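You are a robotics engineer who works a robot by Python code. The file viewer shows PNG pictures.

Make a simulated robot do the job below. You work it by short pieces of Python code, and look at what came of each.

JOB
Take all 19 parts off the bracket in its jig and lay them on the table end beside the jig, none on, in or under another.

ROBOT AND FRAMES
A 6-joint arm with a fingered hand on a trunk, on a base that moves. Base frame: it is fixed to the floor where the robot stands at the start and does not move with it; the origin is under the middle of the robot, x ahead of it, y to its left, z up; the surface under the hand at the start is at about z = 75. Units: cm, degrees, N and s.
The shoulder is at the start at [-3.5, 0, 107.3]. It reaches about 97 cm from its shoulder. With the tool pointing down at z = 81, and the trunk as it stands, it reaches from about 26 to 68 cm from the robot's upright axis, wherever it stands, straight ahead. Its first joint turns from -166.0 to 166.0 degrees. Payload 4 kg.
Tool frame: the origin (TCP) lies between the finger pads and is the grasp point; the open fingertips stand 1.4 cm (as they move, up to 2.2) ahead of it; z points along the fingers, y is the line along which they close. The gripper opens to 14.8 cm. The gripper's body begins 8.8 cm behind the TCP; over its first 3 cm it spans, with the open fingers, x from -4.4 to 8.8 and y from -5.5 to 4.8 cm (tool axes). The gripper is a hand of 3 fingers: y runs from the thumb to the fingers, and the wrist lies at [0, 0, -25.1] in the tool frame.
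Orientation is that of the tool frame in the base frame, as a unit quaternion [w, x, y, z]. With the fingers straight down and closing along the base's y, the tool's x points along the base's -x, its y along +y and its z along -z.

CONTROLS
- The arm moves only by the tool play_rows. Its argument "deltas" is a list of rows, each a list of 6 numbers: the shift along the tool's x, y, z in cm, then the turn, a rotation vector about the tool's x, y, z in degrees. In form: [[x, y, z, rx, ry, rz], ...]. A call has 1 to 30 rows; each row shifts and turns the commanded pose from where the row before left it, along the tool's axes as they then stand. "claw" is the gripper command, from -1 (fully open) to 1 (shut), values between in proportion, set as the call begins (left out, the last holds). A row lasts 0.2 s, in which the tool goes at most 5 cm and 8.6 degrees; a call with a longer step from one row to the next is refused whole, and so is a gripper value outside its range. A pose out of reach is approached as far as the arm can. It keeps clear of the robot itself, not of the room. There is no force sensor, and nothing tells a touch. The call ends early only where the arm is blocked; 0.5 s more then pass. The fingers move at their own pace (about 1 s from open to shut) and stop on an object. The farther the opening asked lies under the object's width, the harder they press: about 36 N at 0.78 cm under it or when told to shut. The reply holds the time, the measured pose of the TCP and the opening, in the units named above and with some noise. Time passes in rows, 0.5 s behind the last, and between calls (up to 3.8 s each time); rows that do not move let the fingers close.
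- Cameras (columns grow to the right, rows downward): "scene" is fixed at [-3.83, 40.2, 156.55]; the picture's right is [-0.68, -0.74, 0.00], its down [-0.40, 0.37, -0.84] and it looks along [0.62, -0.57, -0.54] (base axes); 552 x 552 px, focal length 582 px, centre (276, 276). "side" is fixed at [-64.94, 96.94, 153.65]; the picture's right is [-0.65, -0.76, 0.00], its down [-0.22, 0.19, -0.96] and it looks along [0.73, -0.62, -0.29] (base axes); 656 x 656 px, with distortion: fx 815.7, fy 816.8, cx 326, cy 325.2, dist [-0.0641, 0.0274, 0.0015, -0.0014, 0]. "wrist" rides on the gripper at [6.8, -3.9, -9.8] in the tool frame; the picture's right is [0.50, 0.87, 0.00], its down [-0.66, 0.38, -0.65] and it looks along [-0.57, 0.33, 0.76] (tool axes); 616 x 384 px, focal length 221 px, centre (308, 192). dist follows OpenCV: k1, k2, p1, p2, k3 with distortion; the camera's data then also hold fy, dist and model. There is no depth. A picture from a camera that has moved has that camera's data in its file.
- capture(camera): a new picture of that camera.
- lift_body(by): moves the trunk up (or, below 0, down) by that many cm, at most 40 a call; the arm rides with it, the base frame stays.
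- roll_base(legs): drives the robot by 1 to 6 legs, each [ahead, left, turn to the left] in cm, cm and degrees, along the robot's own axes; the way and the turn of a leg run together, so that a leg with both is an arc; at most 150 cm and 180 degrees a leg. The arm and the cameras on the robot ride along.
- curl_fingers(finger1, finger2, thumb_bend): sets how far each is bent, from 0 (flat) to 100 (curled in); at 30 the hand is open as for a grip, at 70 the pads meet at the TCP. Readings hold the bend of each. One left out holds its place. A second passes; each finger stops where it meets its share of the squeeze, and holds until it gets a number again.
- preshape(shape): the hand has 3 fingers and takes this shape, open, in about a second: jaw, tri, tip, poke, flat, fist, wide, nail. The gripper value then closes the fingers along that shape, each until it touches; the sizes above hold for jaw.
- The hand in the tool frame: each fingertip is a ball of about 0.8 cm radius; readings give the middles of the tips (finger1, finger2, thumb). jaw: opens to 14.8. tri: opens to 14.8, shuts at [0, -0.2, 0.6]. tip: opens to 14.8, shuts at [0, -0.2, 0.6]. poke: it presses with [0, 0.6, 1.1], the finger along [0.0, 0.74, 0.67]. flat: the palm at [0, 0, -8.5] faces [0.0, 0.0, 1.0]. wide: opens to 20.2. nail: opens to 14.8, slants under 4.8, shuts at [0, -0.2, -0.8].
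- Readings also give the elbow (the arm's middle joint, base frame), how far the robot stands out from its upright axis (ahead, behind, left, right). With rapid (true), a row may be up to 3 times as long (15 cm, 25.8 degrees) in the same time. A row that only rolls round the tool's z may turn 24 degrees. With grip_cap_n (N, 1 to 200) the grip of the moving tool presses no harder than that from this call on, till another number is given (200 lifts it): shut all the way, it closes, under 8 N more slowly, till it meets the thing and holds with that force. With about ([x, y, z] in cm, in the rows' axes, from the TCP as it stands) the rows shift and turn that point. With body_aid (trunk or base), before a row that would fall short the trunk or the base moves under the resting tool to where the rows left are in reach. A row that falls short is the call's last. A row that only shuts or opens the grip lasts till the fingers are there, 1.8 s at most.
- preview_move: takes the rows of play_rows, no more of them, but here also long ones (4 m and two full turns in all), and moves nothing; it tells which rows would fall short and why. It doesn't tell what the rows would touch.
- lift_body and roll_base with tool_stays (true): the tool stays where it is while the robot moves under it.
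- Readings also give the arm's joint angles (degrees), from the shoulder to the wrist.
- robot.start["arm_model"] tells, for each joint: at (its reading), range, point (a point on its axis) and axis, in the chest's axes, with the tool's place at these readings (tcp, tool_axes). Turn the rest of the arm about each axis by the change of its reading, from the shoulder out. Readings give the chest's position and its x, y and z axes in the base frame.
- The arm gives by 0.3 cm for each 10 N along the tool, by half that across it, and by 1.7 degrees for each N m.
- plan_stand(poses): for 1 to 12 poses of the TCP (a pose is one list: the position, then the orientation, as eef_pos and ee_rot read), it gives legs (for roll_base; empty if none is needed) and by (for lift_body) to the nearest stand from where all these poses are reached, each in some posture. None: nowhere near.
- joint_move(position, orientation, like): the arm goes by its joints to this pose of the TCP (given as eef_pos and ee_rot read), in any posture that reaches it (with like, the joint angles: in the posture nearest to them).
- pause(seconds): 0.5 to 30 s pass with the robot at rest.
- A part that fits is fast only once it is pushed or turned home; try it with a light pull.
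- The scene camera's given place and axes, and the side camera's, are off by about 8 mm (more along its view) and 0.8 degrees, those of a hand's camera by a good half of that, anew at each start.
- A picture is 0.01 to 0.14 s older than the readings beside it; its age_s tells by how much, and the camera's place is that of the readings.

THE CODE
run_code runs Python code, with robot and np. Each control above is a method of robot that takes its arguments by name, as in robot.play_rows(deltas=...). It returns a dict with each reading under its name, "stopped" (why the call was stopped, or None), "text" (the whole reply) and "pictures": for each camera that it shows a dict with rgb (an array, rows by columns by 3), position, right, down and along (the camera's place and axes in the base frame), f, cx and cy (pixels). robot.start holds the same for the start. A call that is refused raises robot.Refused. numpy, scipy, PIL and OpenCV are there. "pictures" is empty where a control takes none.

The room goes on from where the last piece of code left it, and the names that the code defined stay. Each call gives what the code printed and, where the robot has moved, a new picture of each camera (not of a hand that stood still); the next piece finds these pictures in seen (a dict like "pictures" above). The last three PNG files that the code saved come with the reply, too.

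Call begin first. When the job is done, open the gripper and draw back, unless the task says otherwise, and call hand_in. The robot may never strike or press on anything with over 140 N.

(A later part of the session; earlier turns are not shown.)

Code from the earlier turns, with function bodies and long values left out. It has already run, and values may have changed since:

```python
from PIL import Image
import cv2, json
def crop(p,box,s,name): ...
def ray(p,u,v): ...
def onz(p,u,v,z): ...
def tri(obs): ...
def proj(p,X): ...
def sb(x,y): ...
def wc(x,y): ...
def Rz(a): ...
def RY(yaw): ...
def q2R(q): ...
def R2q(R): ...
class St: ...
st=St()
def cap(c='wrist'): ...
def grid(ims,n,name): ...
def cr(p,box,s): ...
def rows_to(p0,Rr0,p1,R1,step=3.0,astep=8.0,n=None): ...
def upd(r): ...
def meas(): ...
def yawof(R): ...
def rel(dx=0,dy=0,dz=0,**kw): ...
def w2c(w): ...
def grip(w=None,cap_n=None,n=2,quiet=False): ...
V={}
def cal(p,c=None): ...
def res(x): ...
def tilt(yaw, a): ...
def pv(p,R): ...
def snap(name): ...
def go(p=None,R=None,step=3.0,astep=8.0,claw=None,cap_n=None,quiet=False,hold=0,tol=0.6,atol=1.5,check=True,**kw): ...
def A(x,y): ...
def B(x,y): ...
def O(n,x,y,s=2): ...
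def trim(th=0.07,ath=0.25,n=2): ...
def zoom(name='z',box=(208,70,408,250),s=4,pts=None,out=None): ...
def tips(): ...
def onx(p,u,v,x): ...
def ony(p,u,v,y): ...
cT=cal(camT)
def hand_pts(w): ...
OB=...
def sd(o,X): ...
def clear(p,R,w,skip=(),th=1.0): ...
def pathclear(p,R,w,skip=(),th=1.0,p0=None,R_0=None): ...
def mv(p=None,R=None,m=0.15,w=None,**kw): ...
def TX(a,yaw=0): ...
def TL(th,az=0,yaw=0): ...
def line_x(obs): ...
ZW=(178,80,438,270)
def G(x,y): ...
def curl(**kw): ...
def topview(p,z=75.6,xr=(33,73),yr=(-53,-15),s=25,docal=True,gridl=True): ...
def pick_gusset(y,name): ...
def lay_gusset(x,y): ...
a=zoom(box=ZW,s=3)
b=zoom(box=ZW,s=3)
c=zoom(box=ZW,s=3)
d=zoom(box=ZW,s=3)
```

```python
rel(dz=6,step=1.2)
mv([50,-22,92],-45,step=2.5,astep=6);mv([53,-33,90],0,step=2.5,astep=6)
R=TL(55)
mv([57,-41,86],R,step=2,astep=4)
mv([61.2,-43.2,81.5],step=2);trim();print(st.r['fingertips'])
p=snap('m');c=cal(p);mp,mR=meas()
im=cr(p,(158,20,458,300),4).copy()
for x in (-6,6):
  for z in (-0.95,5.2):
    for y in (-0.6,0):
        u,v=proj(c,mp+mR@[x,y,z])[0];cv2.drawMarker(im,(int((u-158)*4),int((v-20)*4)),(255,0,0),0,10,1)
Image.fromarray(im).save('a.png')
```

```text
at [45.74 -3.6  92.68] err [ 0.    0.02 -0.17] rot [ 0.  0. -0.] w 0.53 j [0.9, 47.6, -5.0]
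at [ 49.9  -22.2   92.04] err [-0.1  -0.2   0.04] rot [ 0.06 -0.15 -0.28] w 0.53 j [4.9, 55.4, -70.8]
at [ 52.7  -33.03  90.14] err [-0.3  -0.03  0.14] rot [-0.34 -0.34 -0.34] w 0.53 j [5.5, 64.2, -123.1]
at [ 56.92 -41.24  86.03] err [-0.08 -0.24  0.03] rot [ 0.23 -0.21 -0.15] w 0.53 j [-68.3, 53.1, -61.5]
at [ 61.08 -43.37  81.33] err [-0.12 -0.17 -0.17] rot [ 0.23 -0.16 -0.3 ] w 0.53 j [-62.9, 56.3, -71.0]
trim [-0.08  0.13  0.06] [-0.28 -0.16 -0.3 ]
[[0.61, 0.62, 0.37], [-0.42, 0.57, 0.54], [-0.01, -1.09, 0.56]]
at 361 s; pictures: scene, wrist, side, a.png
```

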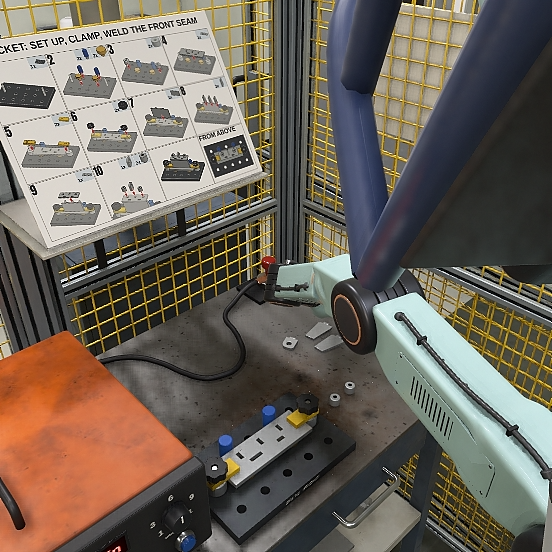

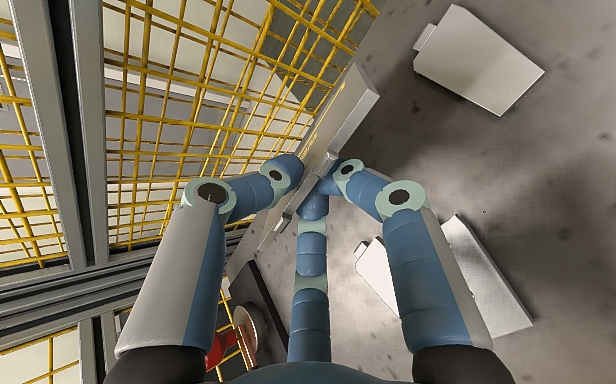

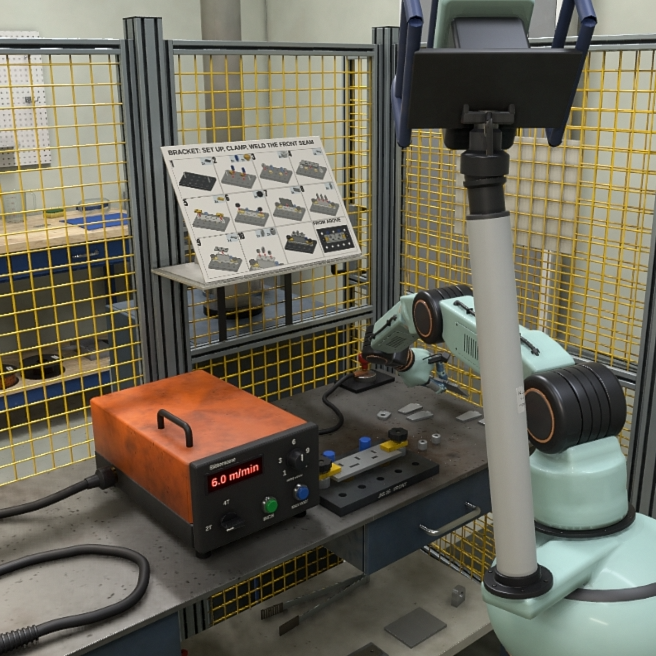

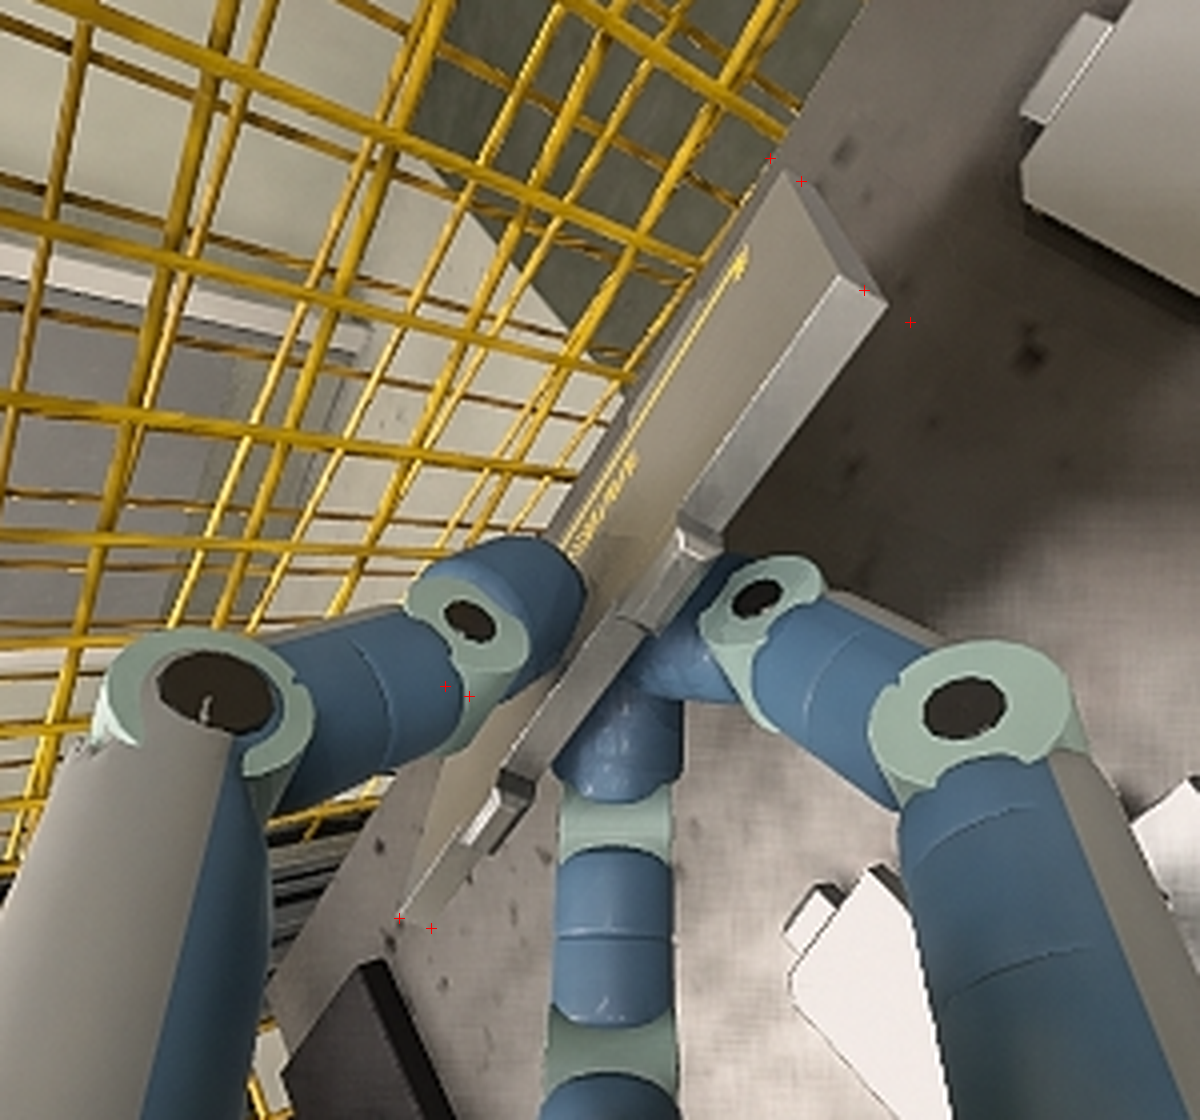

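```python
mv([61.2,-43.5,78.75],step=0.8);mv([61.2,-43.35,78.2],step=0.25);a=zoom(box=(158,20,458,300),s=2.5)
grip(1.3,n=3);b=zoom(box=(158,20,458,300),s=2.5)
grip(2.2,n=3);grip(3.2,n=3);c=zoom(box=(158,20,458,300),s=2.5)
grid([a,b,c],2,'a.png')
print(clear(st.p+[0,2.5,0],st.R,3.2))
```

```text
at [ 61.   -43.49  78.92] err [-0.2   0.01  0.17] rot [-0.28 -0.16 -0.3 ] w 0.53 j [-63.8, 56.2, -70.0]
at [ 61.16 -43.19  78.41] err [-0.04  0.16  0.21] rot [-0.28 -0.16 -0.3 ] w 0.53 j [-64.1, 56.3, -69.5]
grip 1.07 [[0.94, 0.63, 0.43], [-0.76, 0.69, 0.51], [0.09, -1.41, 0.61]] [61.11, -43.43, 78.25]
grip 2.34 [[1.94, 0.97, 0.64], [-2.02, 1.1, 0.68], [0.03, -1.9, 0.64]] [61.12, -43.43, 78.25]
grip 3.3 [[2.12, 1.35, 0.62], [-2.06, 1.31, 0.57], [0.02, -2.44, 0.64]] [61.11, -43.43, 78.25]
{'g1P': (0.52, 'f2'), 'g2P': (0.96, 'f1')}
at 367 s; pictures: scene, wrist, side, a.png
```

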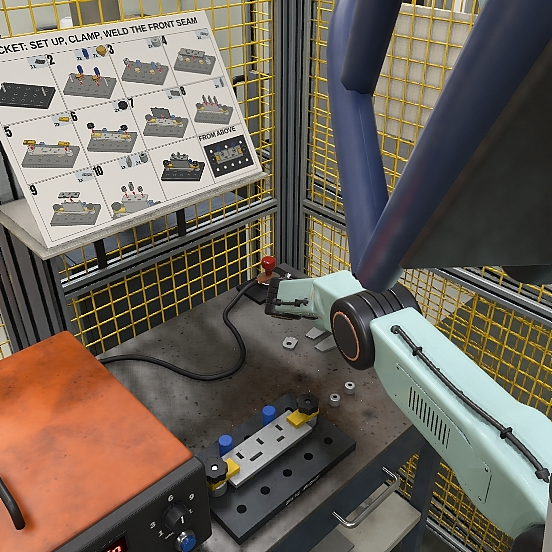

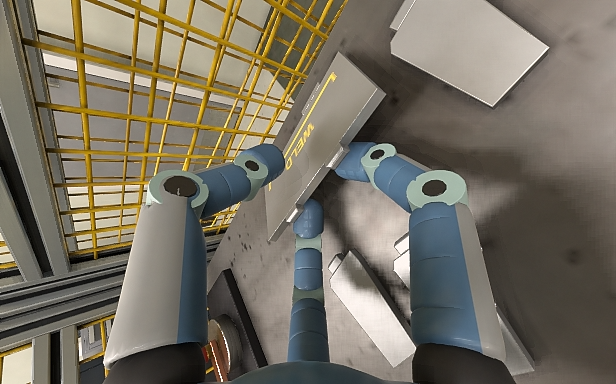

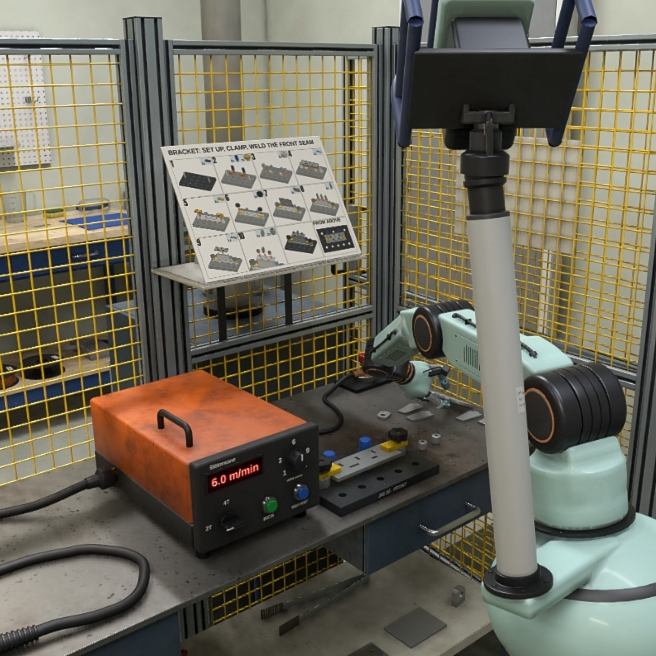

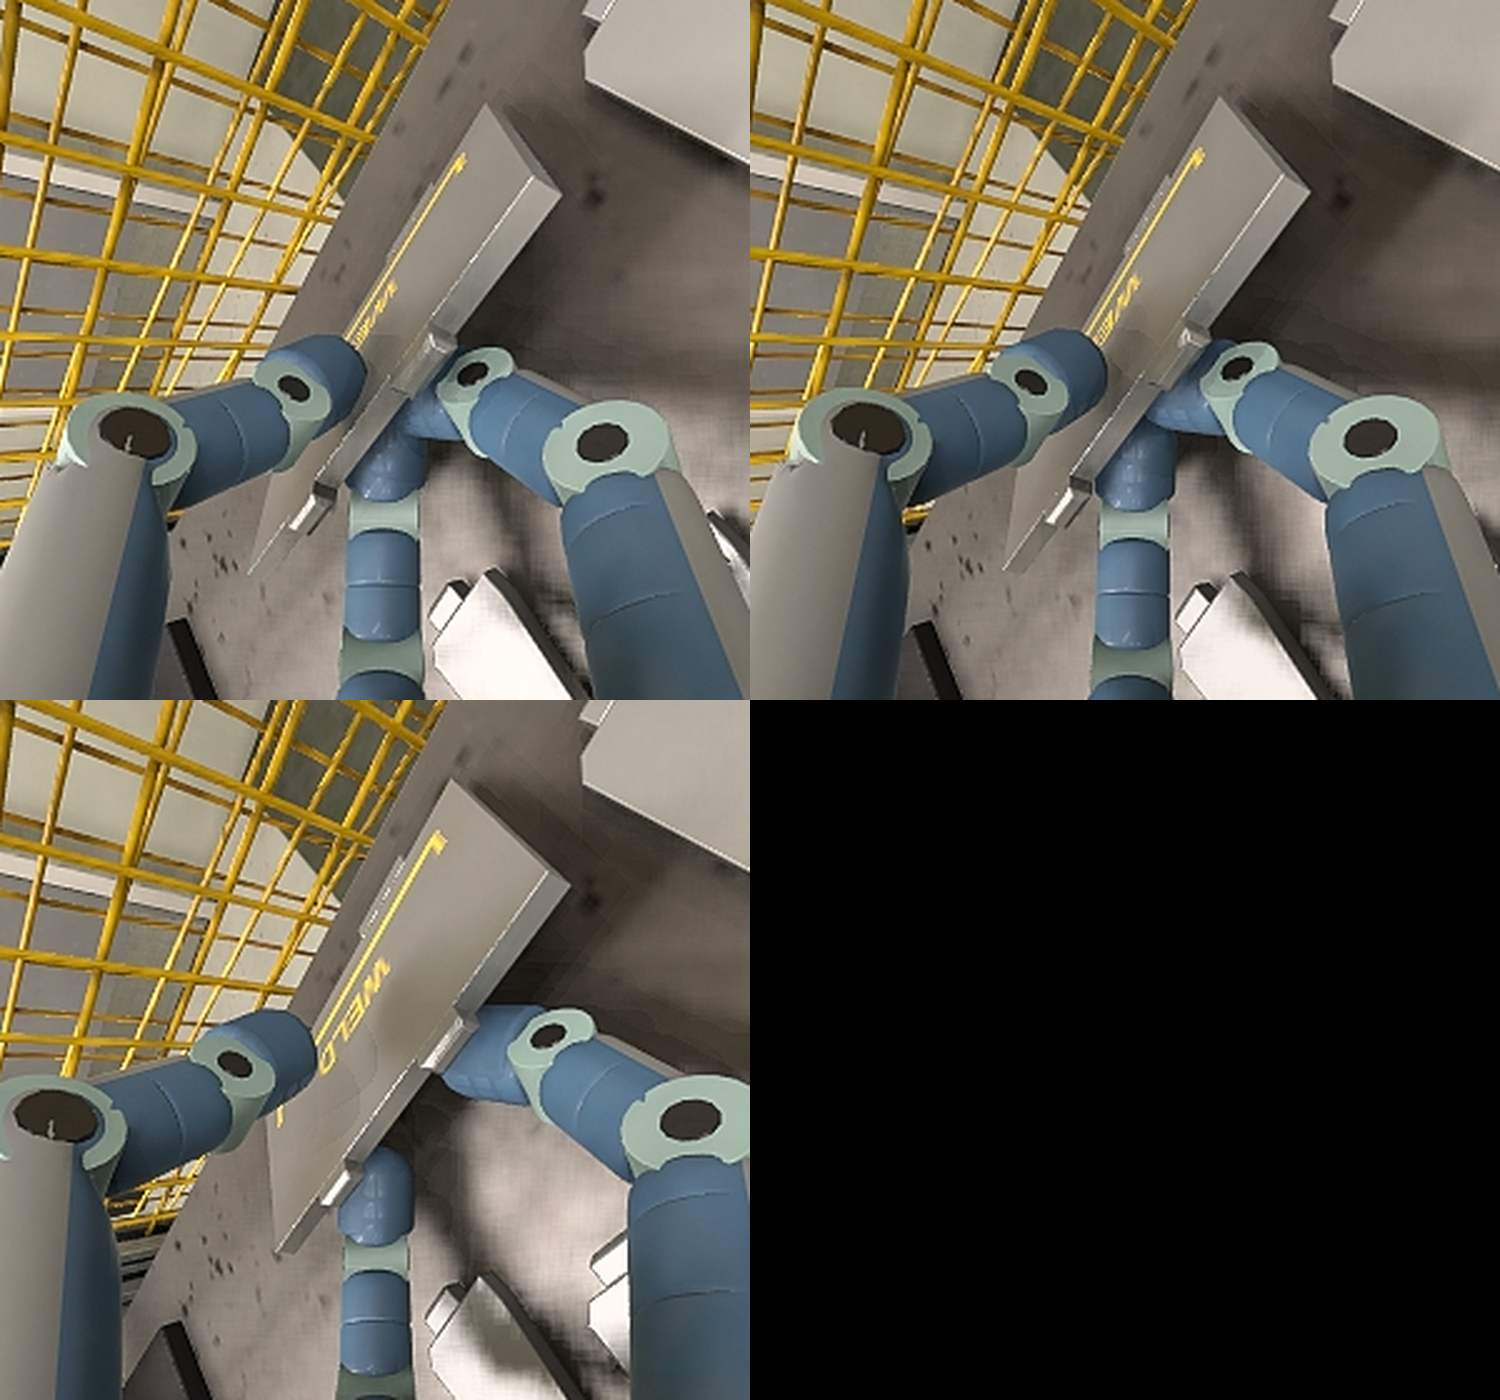

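```python
print(onz(cal(V['z']),338.8,52.4,75.8))
ims=[]
for d in [[0,0.4,-0.3],[0,0.6,0],[0,0.6,0],[0,0.6,0.1]]:
    mv(st.p+d,step=0.2,m=0.0);ims.append(zoom(box=(158,20,458,300),s=2.5))
grid(ims,2,'a.png')
```

```text
[ 55.2  -48.78  75.8 ]
  near {'table': (0.66, 'f1'), 'g1P': (0.72, 'f2')}
at [ 61.08 -42.98  78.05] err [-0.12 -0.03  0.15] rot [-0.03  0.1  -0.31] w 3.15 j [-63.7, 56.5, -69.8]
  near {'table': (0.67, 'f2'), 'g1P': (0.55, 'f2'), 'g2P': (1.0, 'f1')}
at [ 61.07 -42.31  78.14] err [-0.13  0.04  0.24] rot [-0.03  0.1  -0.31] w 3.18 j [-64.0, 56.6, -68.8]
  near {'table': (0.72, 'f2'), 'g1P': (0.46, 'f2'), 'g2P': (0.9, 'f1')}
at [ 61.22 -41.63  77.91] err [0.02 0.12 0.01] rot [-0.03  0.1  -0.31] w 3.21 j [-64.2, 56.7, -68.0]
  near {'table': (0.71, 'f2'), 'g1P': (0.36, 'f2'), 'g2P': (0.83, 'f1')}
at [ 61.07 -41.25  78.24] err [-0.13 -0.1   0.24] rot [-0.03  0.15 -0.21] w 3.21 j [-64.4, 56.9, -67.4]
at 372 s; pictures: scene, wrist, side, a.png
```

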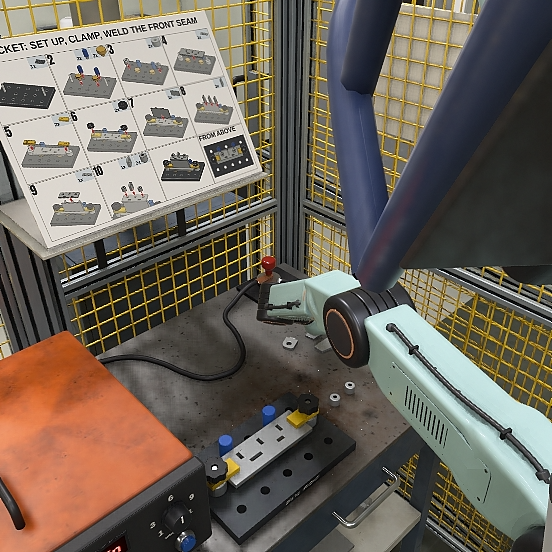

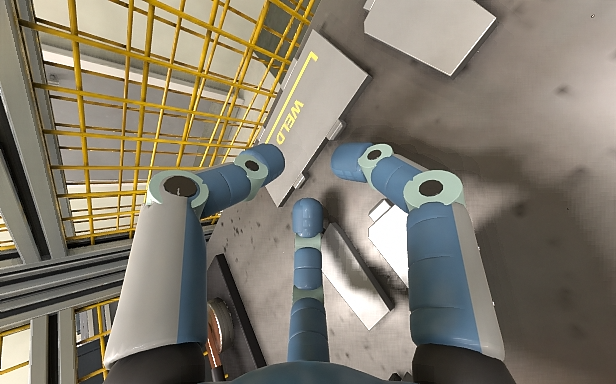

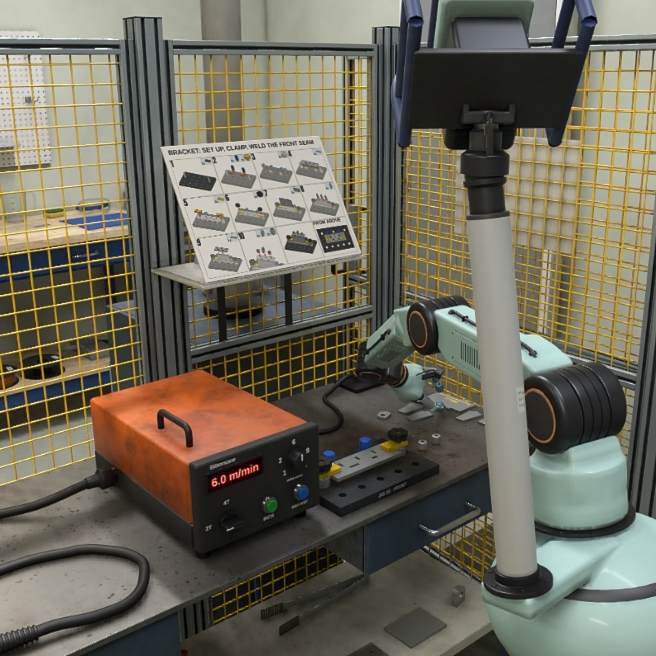

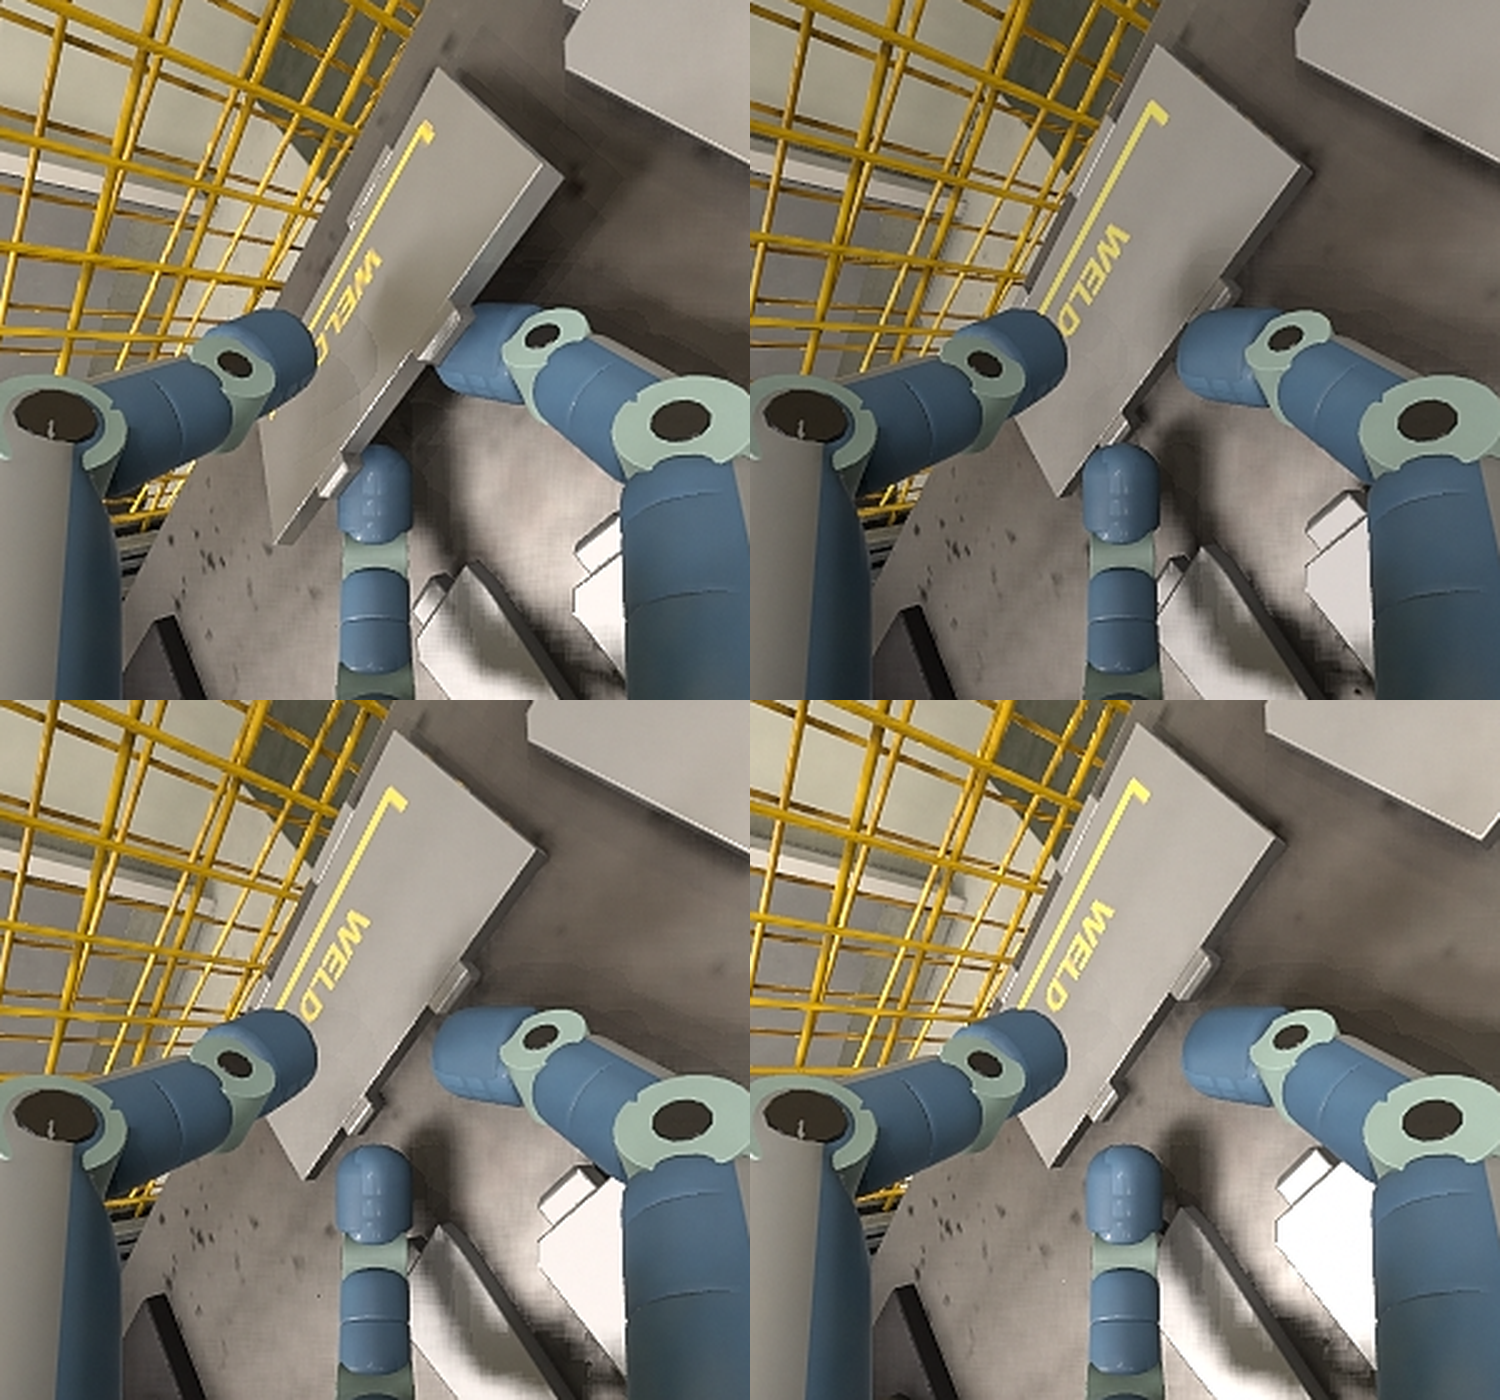

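```python
mv(st.p+[0,1,7]);mv([55,-35,88]);grip(12,n=4);mv([52,-38,88],-30,hold=2)
p=snap('m');Image.fromarray(topview(p,xr=(40,72),yr=(-54,-22),s=30)).save('b.png')
```

```text
at [ 61.1  -40.15  85.11] err [-0.1   0.    0.11] rot [-0.13  0.1  -0.05] w 3.21 j [-63.4, 58.0, -69.0]
at [ 54.83 -34.92  88.06] err [-0.17  0.08  0.06] rot [-0.13  0.    0.  ] w 3.21 j [-70.1, 55.3, -54.3]
grip 11.82 [[5.93, 3.34, 0.57], [-5.91, 3.37, 0.53], [0.05, -6.73, 0.64]] [54.79, -34.87, 88.09]
at [ 51.93 -37.82  88.08] err [-0.07  0.18  0.08] rot [-0.14 -0.08  0.2 ] w 11.83 j [6.1, 66.2, -97.4]
at 378 s; pictures: scene, wrist, side, b.png
```

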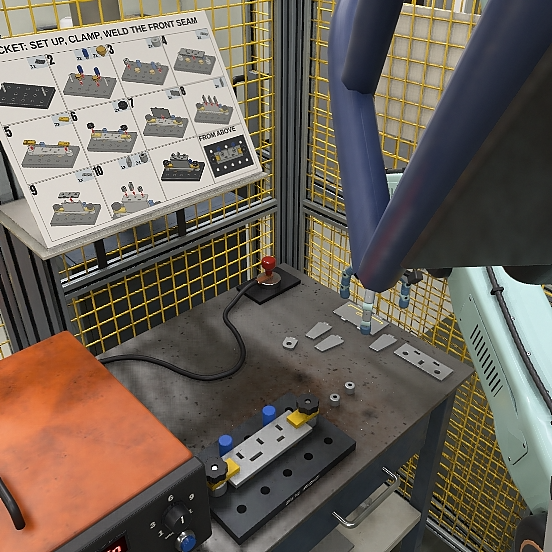

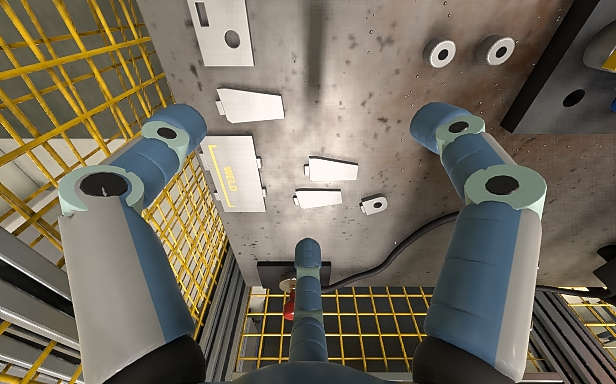

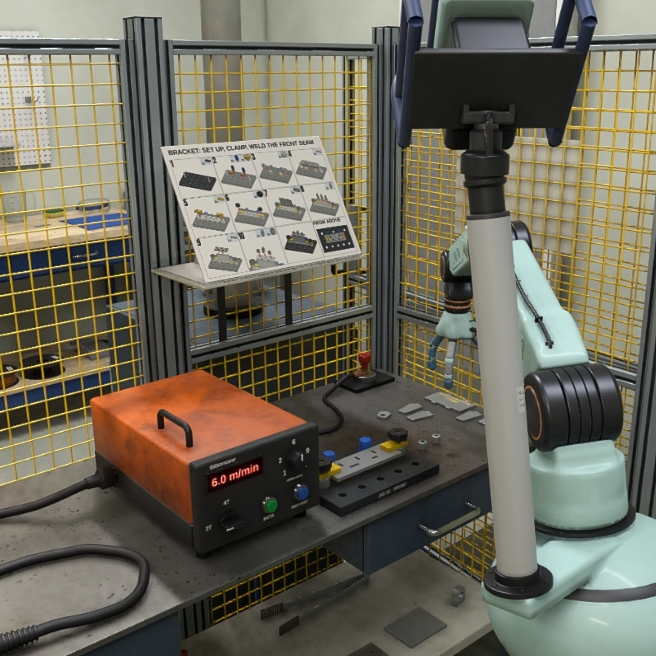

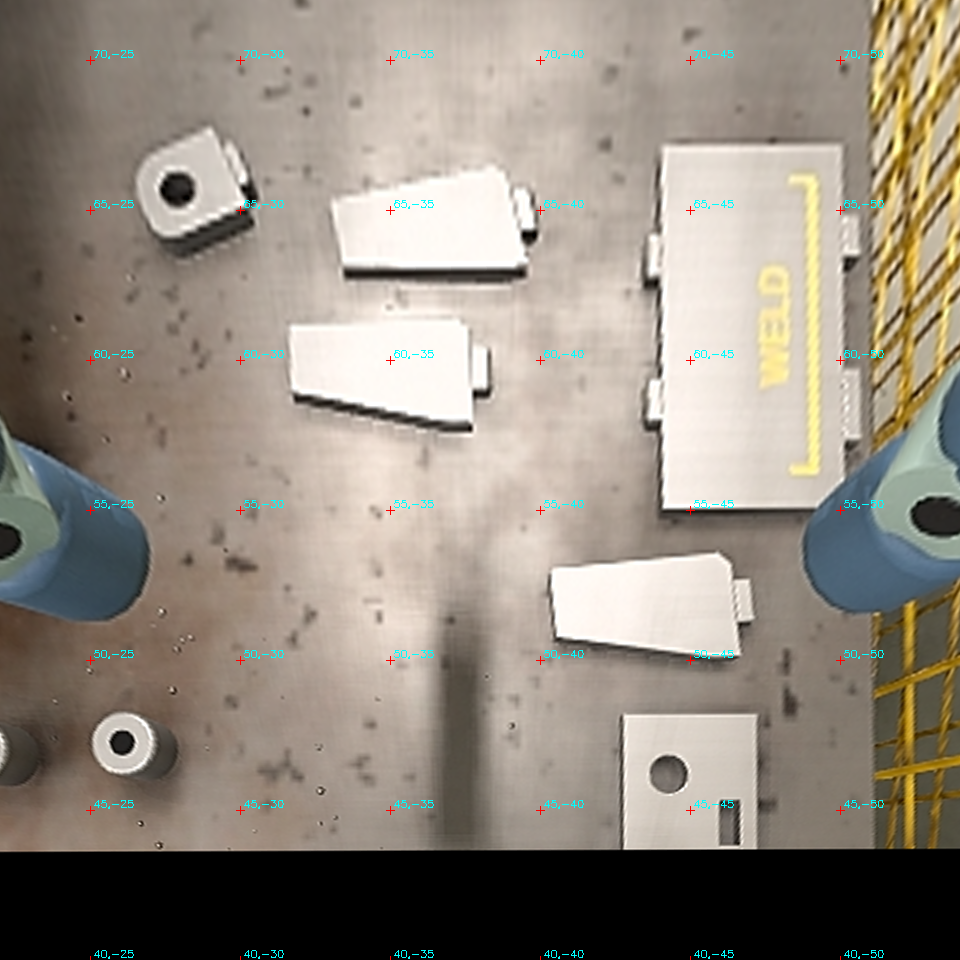

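```python
grip(3.0,n=5)
R=TL(45,20)
mv([53,-37,87],0);mv([56,-42,85],R)
ball=R@np.array([0,1.15,0.6])
tgt=np.array([61.1,-47.1,76.35])-ball;print(tgt)
mv(tgt+[0,0,1.5]);trim();a=zoom(box=(158,20,458,300),s=2.5)
mv(tgt+[0,0,-0.35],step=0.3);print(st.r['fingertips']);b=zoom(box=(158,20,458,300),s=2.5)
mv(st.p+[0,2.1,0],step=0.3,m=-0.3);print(st.r['fingertips']);c=zoom(box=(158,20,458,300),s=2.5)
mv(st.p+[0,0,6],step=1,m=-0.3);mv([54,-37,88]);grip(12,n=4);mv([52,-38,88],-30,hold=2)
grid([a,b,c],2,'a.png')
p=snap('m');Image.fromarray(topview(p,xr=(40,72),yr=(-54,-22),s=30)).save('b.png')
```

```text
grip 2.91 [[1.96, 1.08, 0.55], [-1.89, 1.12, 0.62], [0.03, -2.28, 0.65]] [51.9, -37.86, 88.08]
at [ 52.94 -36.84  87.09] err [-0.06  0.16  0.09] rot [-0.11  0.    0.11] w 2.91 j [5.8, 66.1, -126.0]
at [ 55.83 -41.95  85.22] err [-0.17  0.05  0.22] rot [ 0.03  0.4  -0.09] w 2.92 j [-72.4, 28.0, -72.0]
[ 61.23 -47.47  77.59]
at [ 60.99 -47.4   79.15] err [-0.24  0.07  0.06] rot [-0.04  0.19 -0.26] w 2.92 j [-58.8, 30.3, -88.7]
trim [-0.06  0.04 -0.08] [ 0.08 -0.15  0.4 ]
  near {'table': (0.15, 'f1')}
at [ 61.26 -47.49  77.51] err [ 0.03 -0.02  0.27] rot [ 0.27 -0.37  0.37] w 2.97 j [-59.9, 28.8, -87.4]
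[[1.96, 1.08, 0.55], [-1.9, 0.84, 0.49], [0.03, -2.28, 0.65]]
  near {'table': (0.15, 'f1')}
at [ 61.21 -45.51  77.52] err [-0.02 -0.14  0.28] rot [ 0.05 -0.56  0.31] w 2.91 j [-63.7, 29.1, -82.1]
[[1.96, 1.08, 0.55], [-1.85, 1.05, 0.59], [0.03, -2.28, 0.65]]
  near {'table': (0.9, 'f1')}
at [ 61.13 -45.45  83.3 ] err [-0.1  -0.08  0.06] rot [ 0.12 -0.09  0.49] w 2.97 j [-58.2, 30.4, -88.8]
at [ 53.74 -37.11  87.95] err [-0.26 -0.11 -0.05] rot [-0.   -0.27  0.44] w 2.97 j [-78.1, 29.0, -63.3]
grip 11.69 [[5.74, 3.38, 0.59], [-5.86, 3.34, 0.66], [0.0, -6.76, 0.54]] [53.77, -37.13, 87.92]
at [ 51.88 -38.02  87.83] err [-0.12 -0.02 -0.17] rot [-0.14 -0.08 -0.02] w 11.7 j [6.0, 66.2, -97.4]
at 397 s; pictures: scene, wrist, side, a.png, b.png
```

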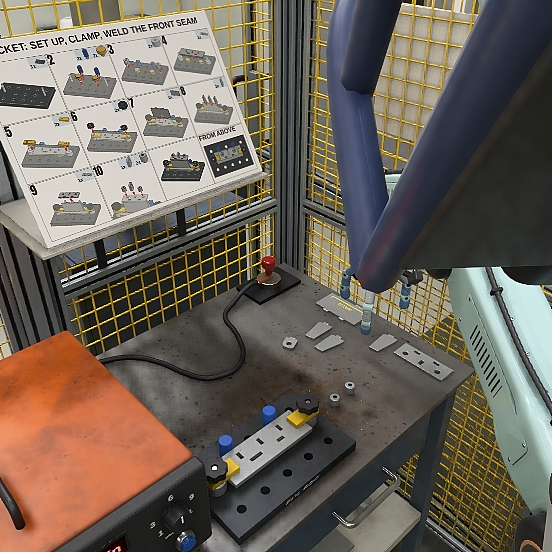

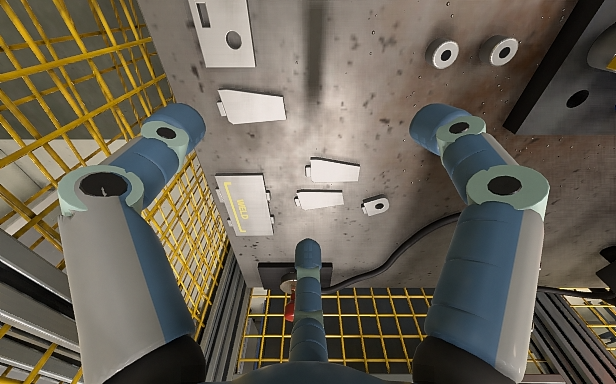

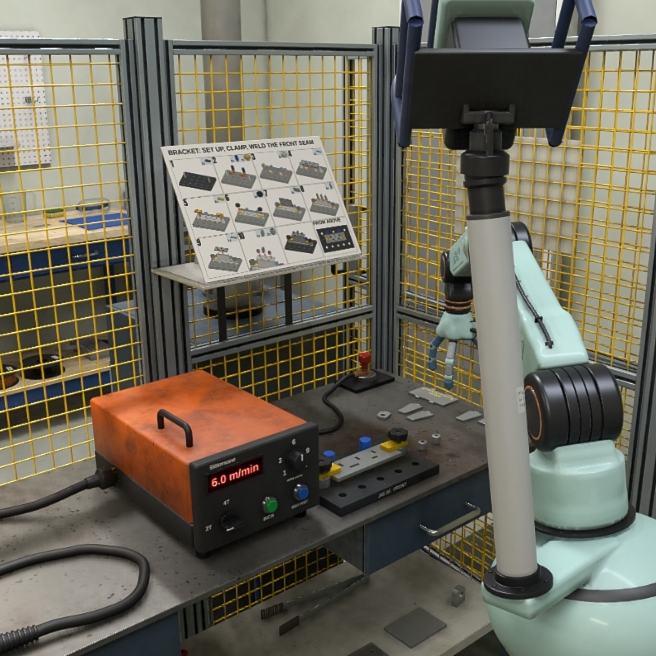

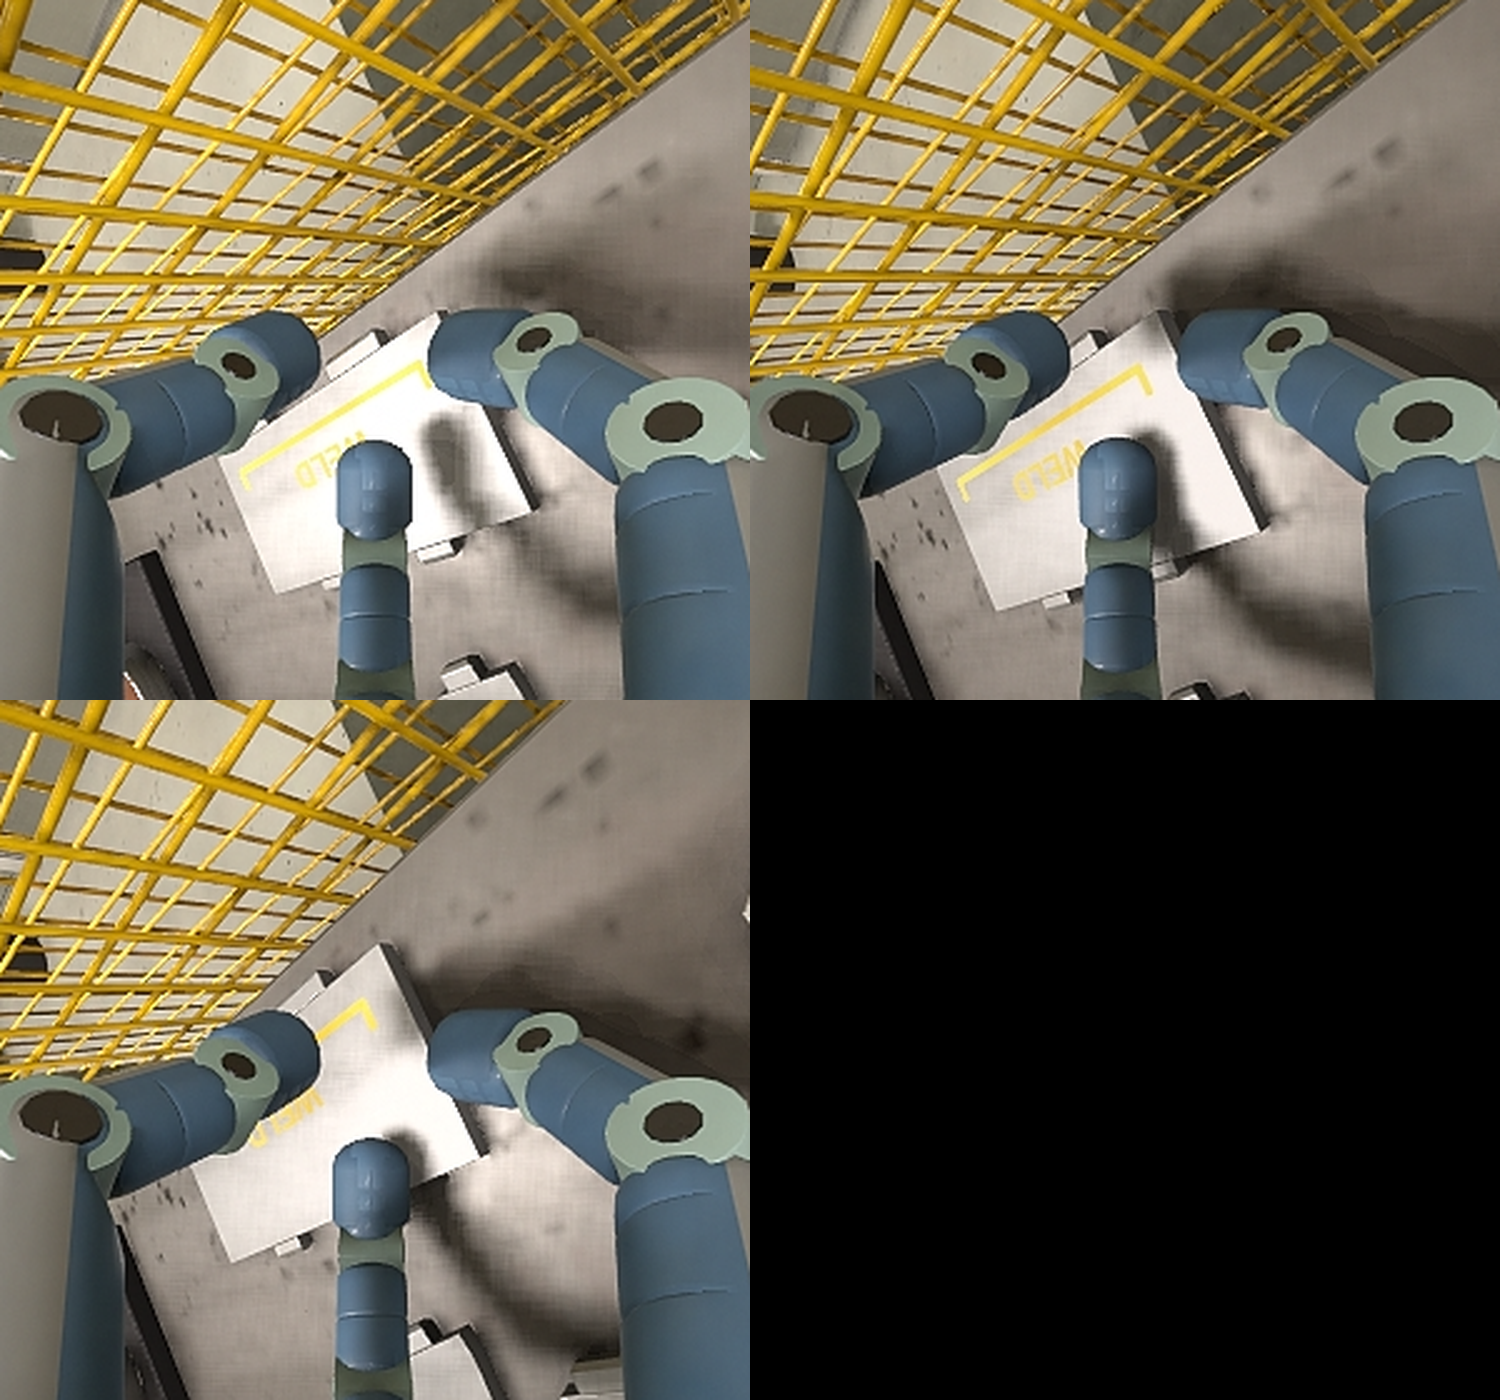

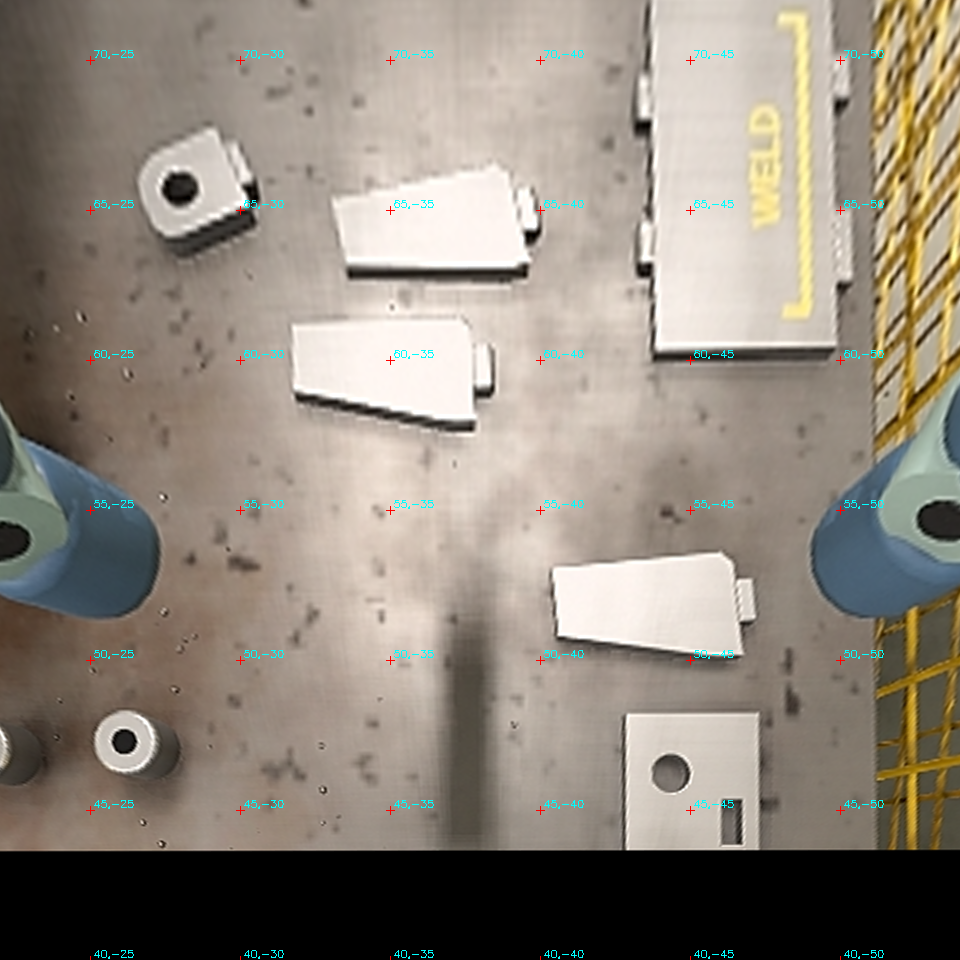

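```python
def camat(p,R):
    return {'position':np.array(p)+R@cT['position'],'right':R@cT['right'],'down':R@cT['down'],'along':R@cT['along'],'f':cT['f'],'cx':308,'cy':192}
Rr=TL(45,20)
ca=camat([61.17,-47.43,79.01],Rr);cb=camat([61.26,-47.49,77.51],Rr);cc=camat([61.21,-45.51,77.52],Rr)
def zz(c,x,y,z=75.6): return onz(c,158+x/2.5,20+y/2.5,z)
print('a',zz(ca,440,312),zz(ca,530,510),zz(ca,275,592),'G1 tab',zz(ca,455,675))
print('b',zz(cb,405,312),zz(cb,510,527),zz(cb,247,610))
print('c',zz(cc,382,245),zz(cc,480,457),zz(cc,232,560))
ims=[]
for i in range(3):
    p=snap('m');ims.append(topview(p,xr=(52,76),yr=(-54,-36),s=25));robot.pause(seconds=4)
grid(ims,3,'a.png')
```

```text
a [ 60.36 -49.59  75.6 ] [ 60.41 -43.71  75.6 ] [ 72.4  -43.65  75.6 ] G1 tab [ 65.24 -39.51  75.6 ]
b [ 60.54 -49.75  75.6 ] [ 60.37 -43.79  75.6 ] [ 72.44 -43.64  75.6 ]
c [ 60.29 -49.58  75.6 ] [ 60.27 -43.65  75.6 ] [ 72.06 -43.63  75.6 ]
at 409 s; pictures: scene, wrist, side, a.png
```

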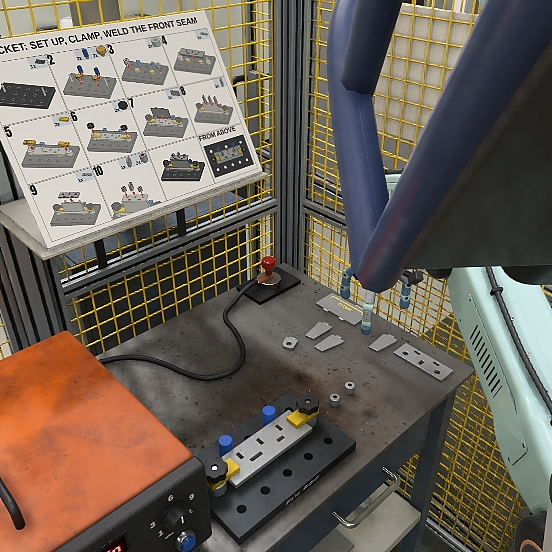

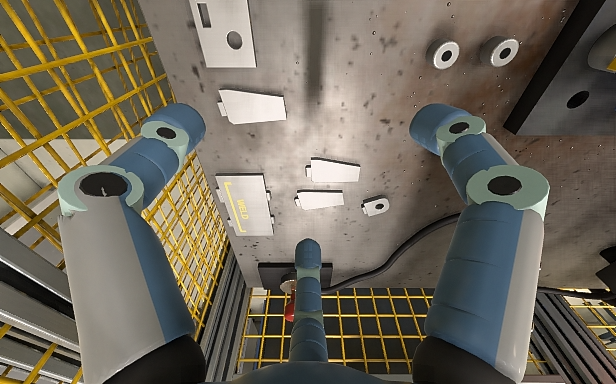

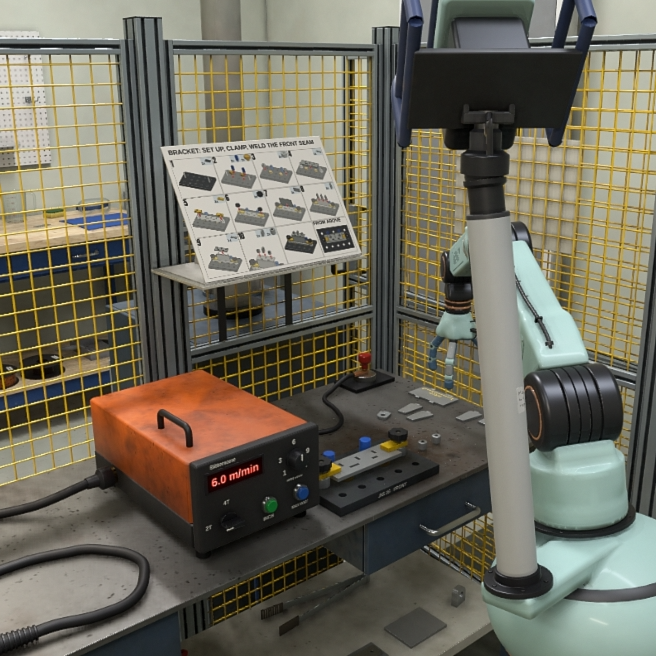

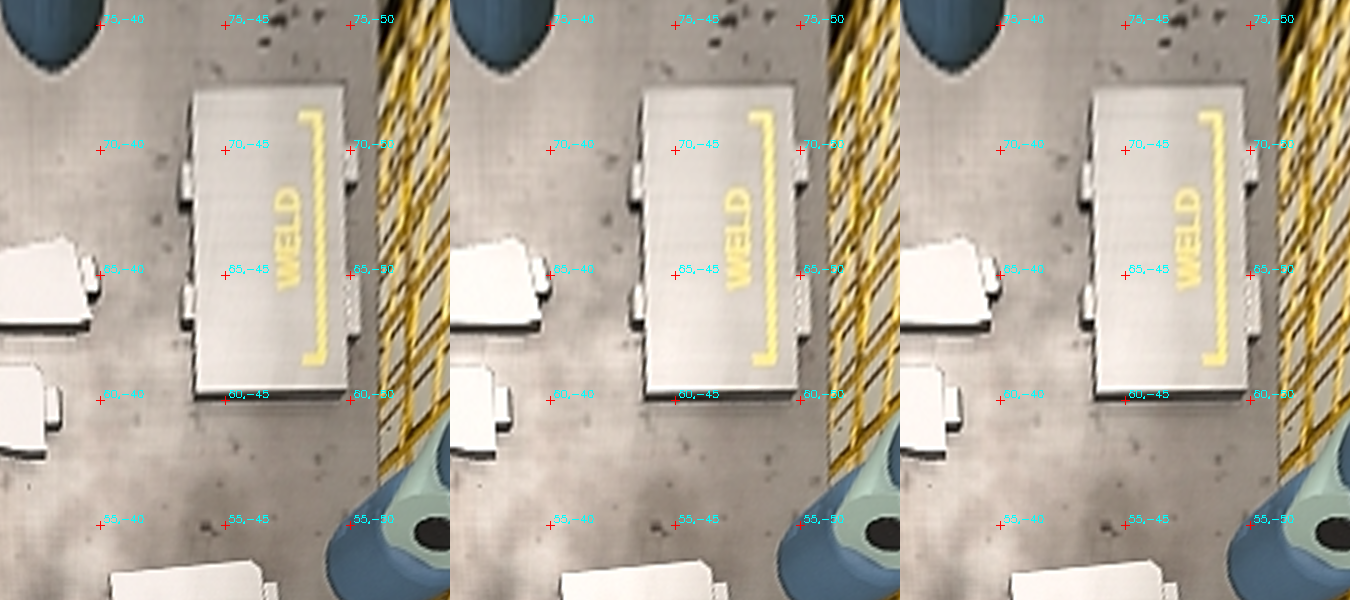

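```python
r=upd(robot.preshape(shape='poke'));print(r['text'])
r=upd(robot.pause(seconds=1));print(r['fingertips'],r['bend'])
crop(cap('side'),(410,290,490,400),7,'a.png')
Rr=TL(40,30);print(np.array(r['fingertips'])@Rr.T)
```

```text
t: 410.5
eef_pos: [51.87, -38.06, 87.82]
ee_rot: [0.0, 0.259, 0.966, -0.002]
gripper_width: 0.0
shape: poke
bend: [78.0, 78.0, 93.0]
fingertips: [[1.47, 0.93, -3.15], [-1.61, 0.8, -2.96], [-0.01, 0.19, 0.59]]
joint angles: [35.3, 50.7, 0.0, 55.1, 5.9, 66.2, -97.4]
elbow: [25.33, -18.0, 122.99]
trunk travel left (down, up): [-22.5, 9.2]
robot x, y, heading: [0.19, -0.16, 0.3]
stands out: [59.6, 30.2, 35.5, 43.5]
chest position: [-6.46, 0.03, 107.73]
chest axes: [[0.9857, 0.0, -0.1686], [0.0, 1.0, 0.0], [0.1686, 0.0, 0.9857]]
[[1.6, 0.97, -3.41], [-1.51, 0.92, -3.19], [0.04, -0.04, 0.63]] [78.0, 78.0, 90.0]
[[-2.85  1.74  1.99]
 [-0.07  3.14  1.85]
 [ 0.18 -0.4  -0.46]]
at 412 s; pictures: scene, wrist, side, a.png
```

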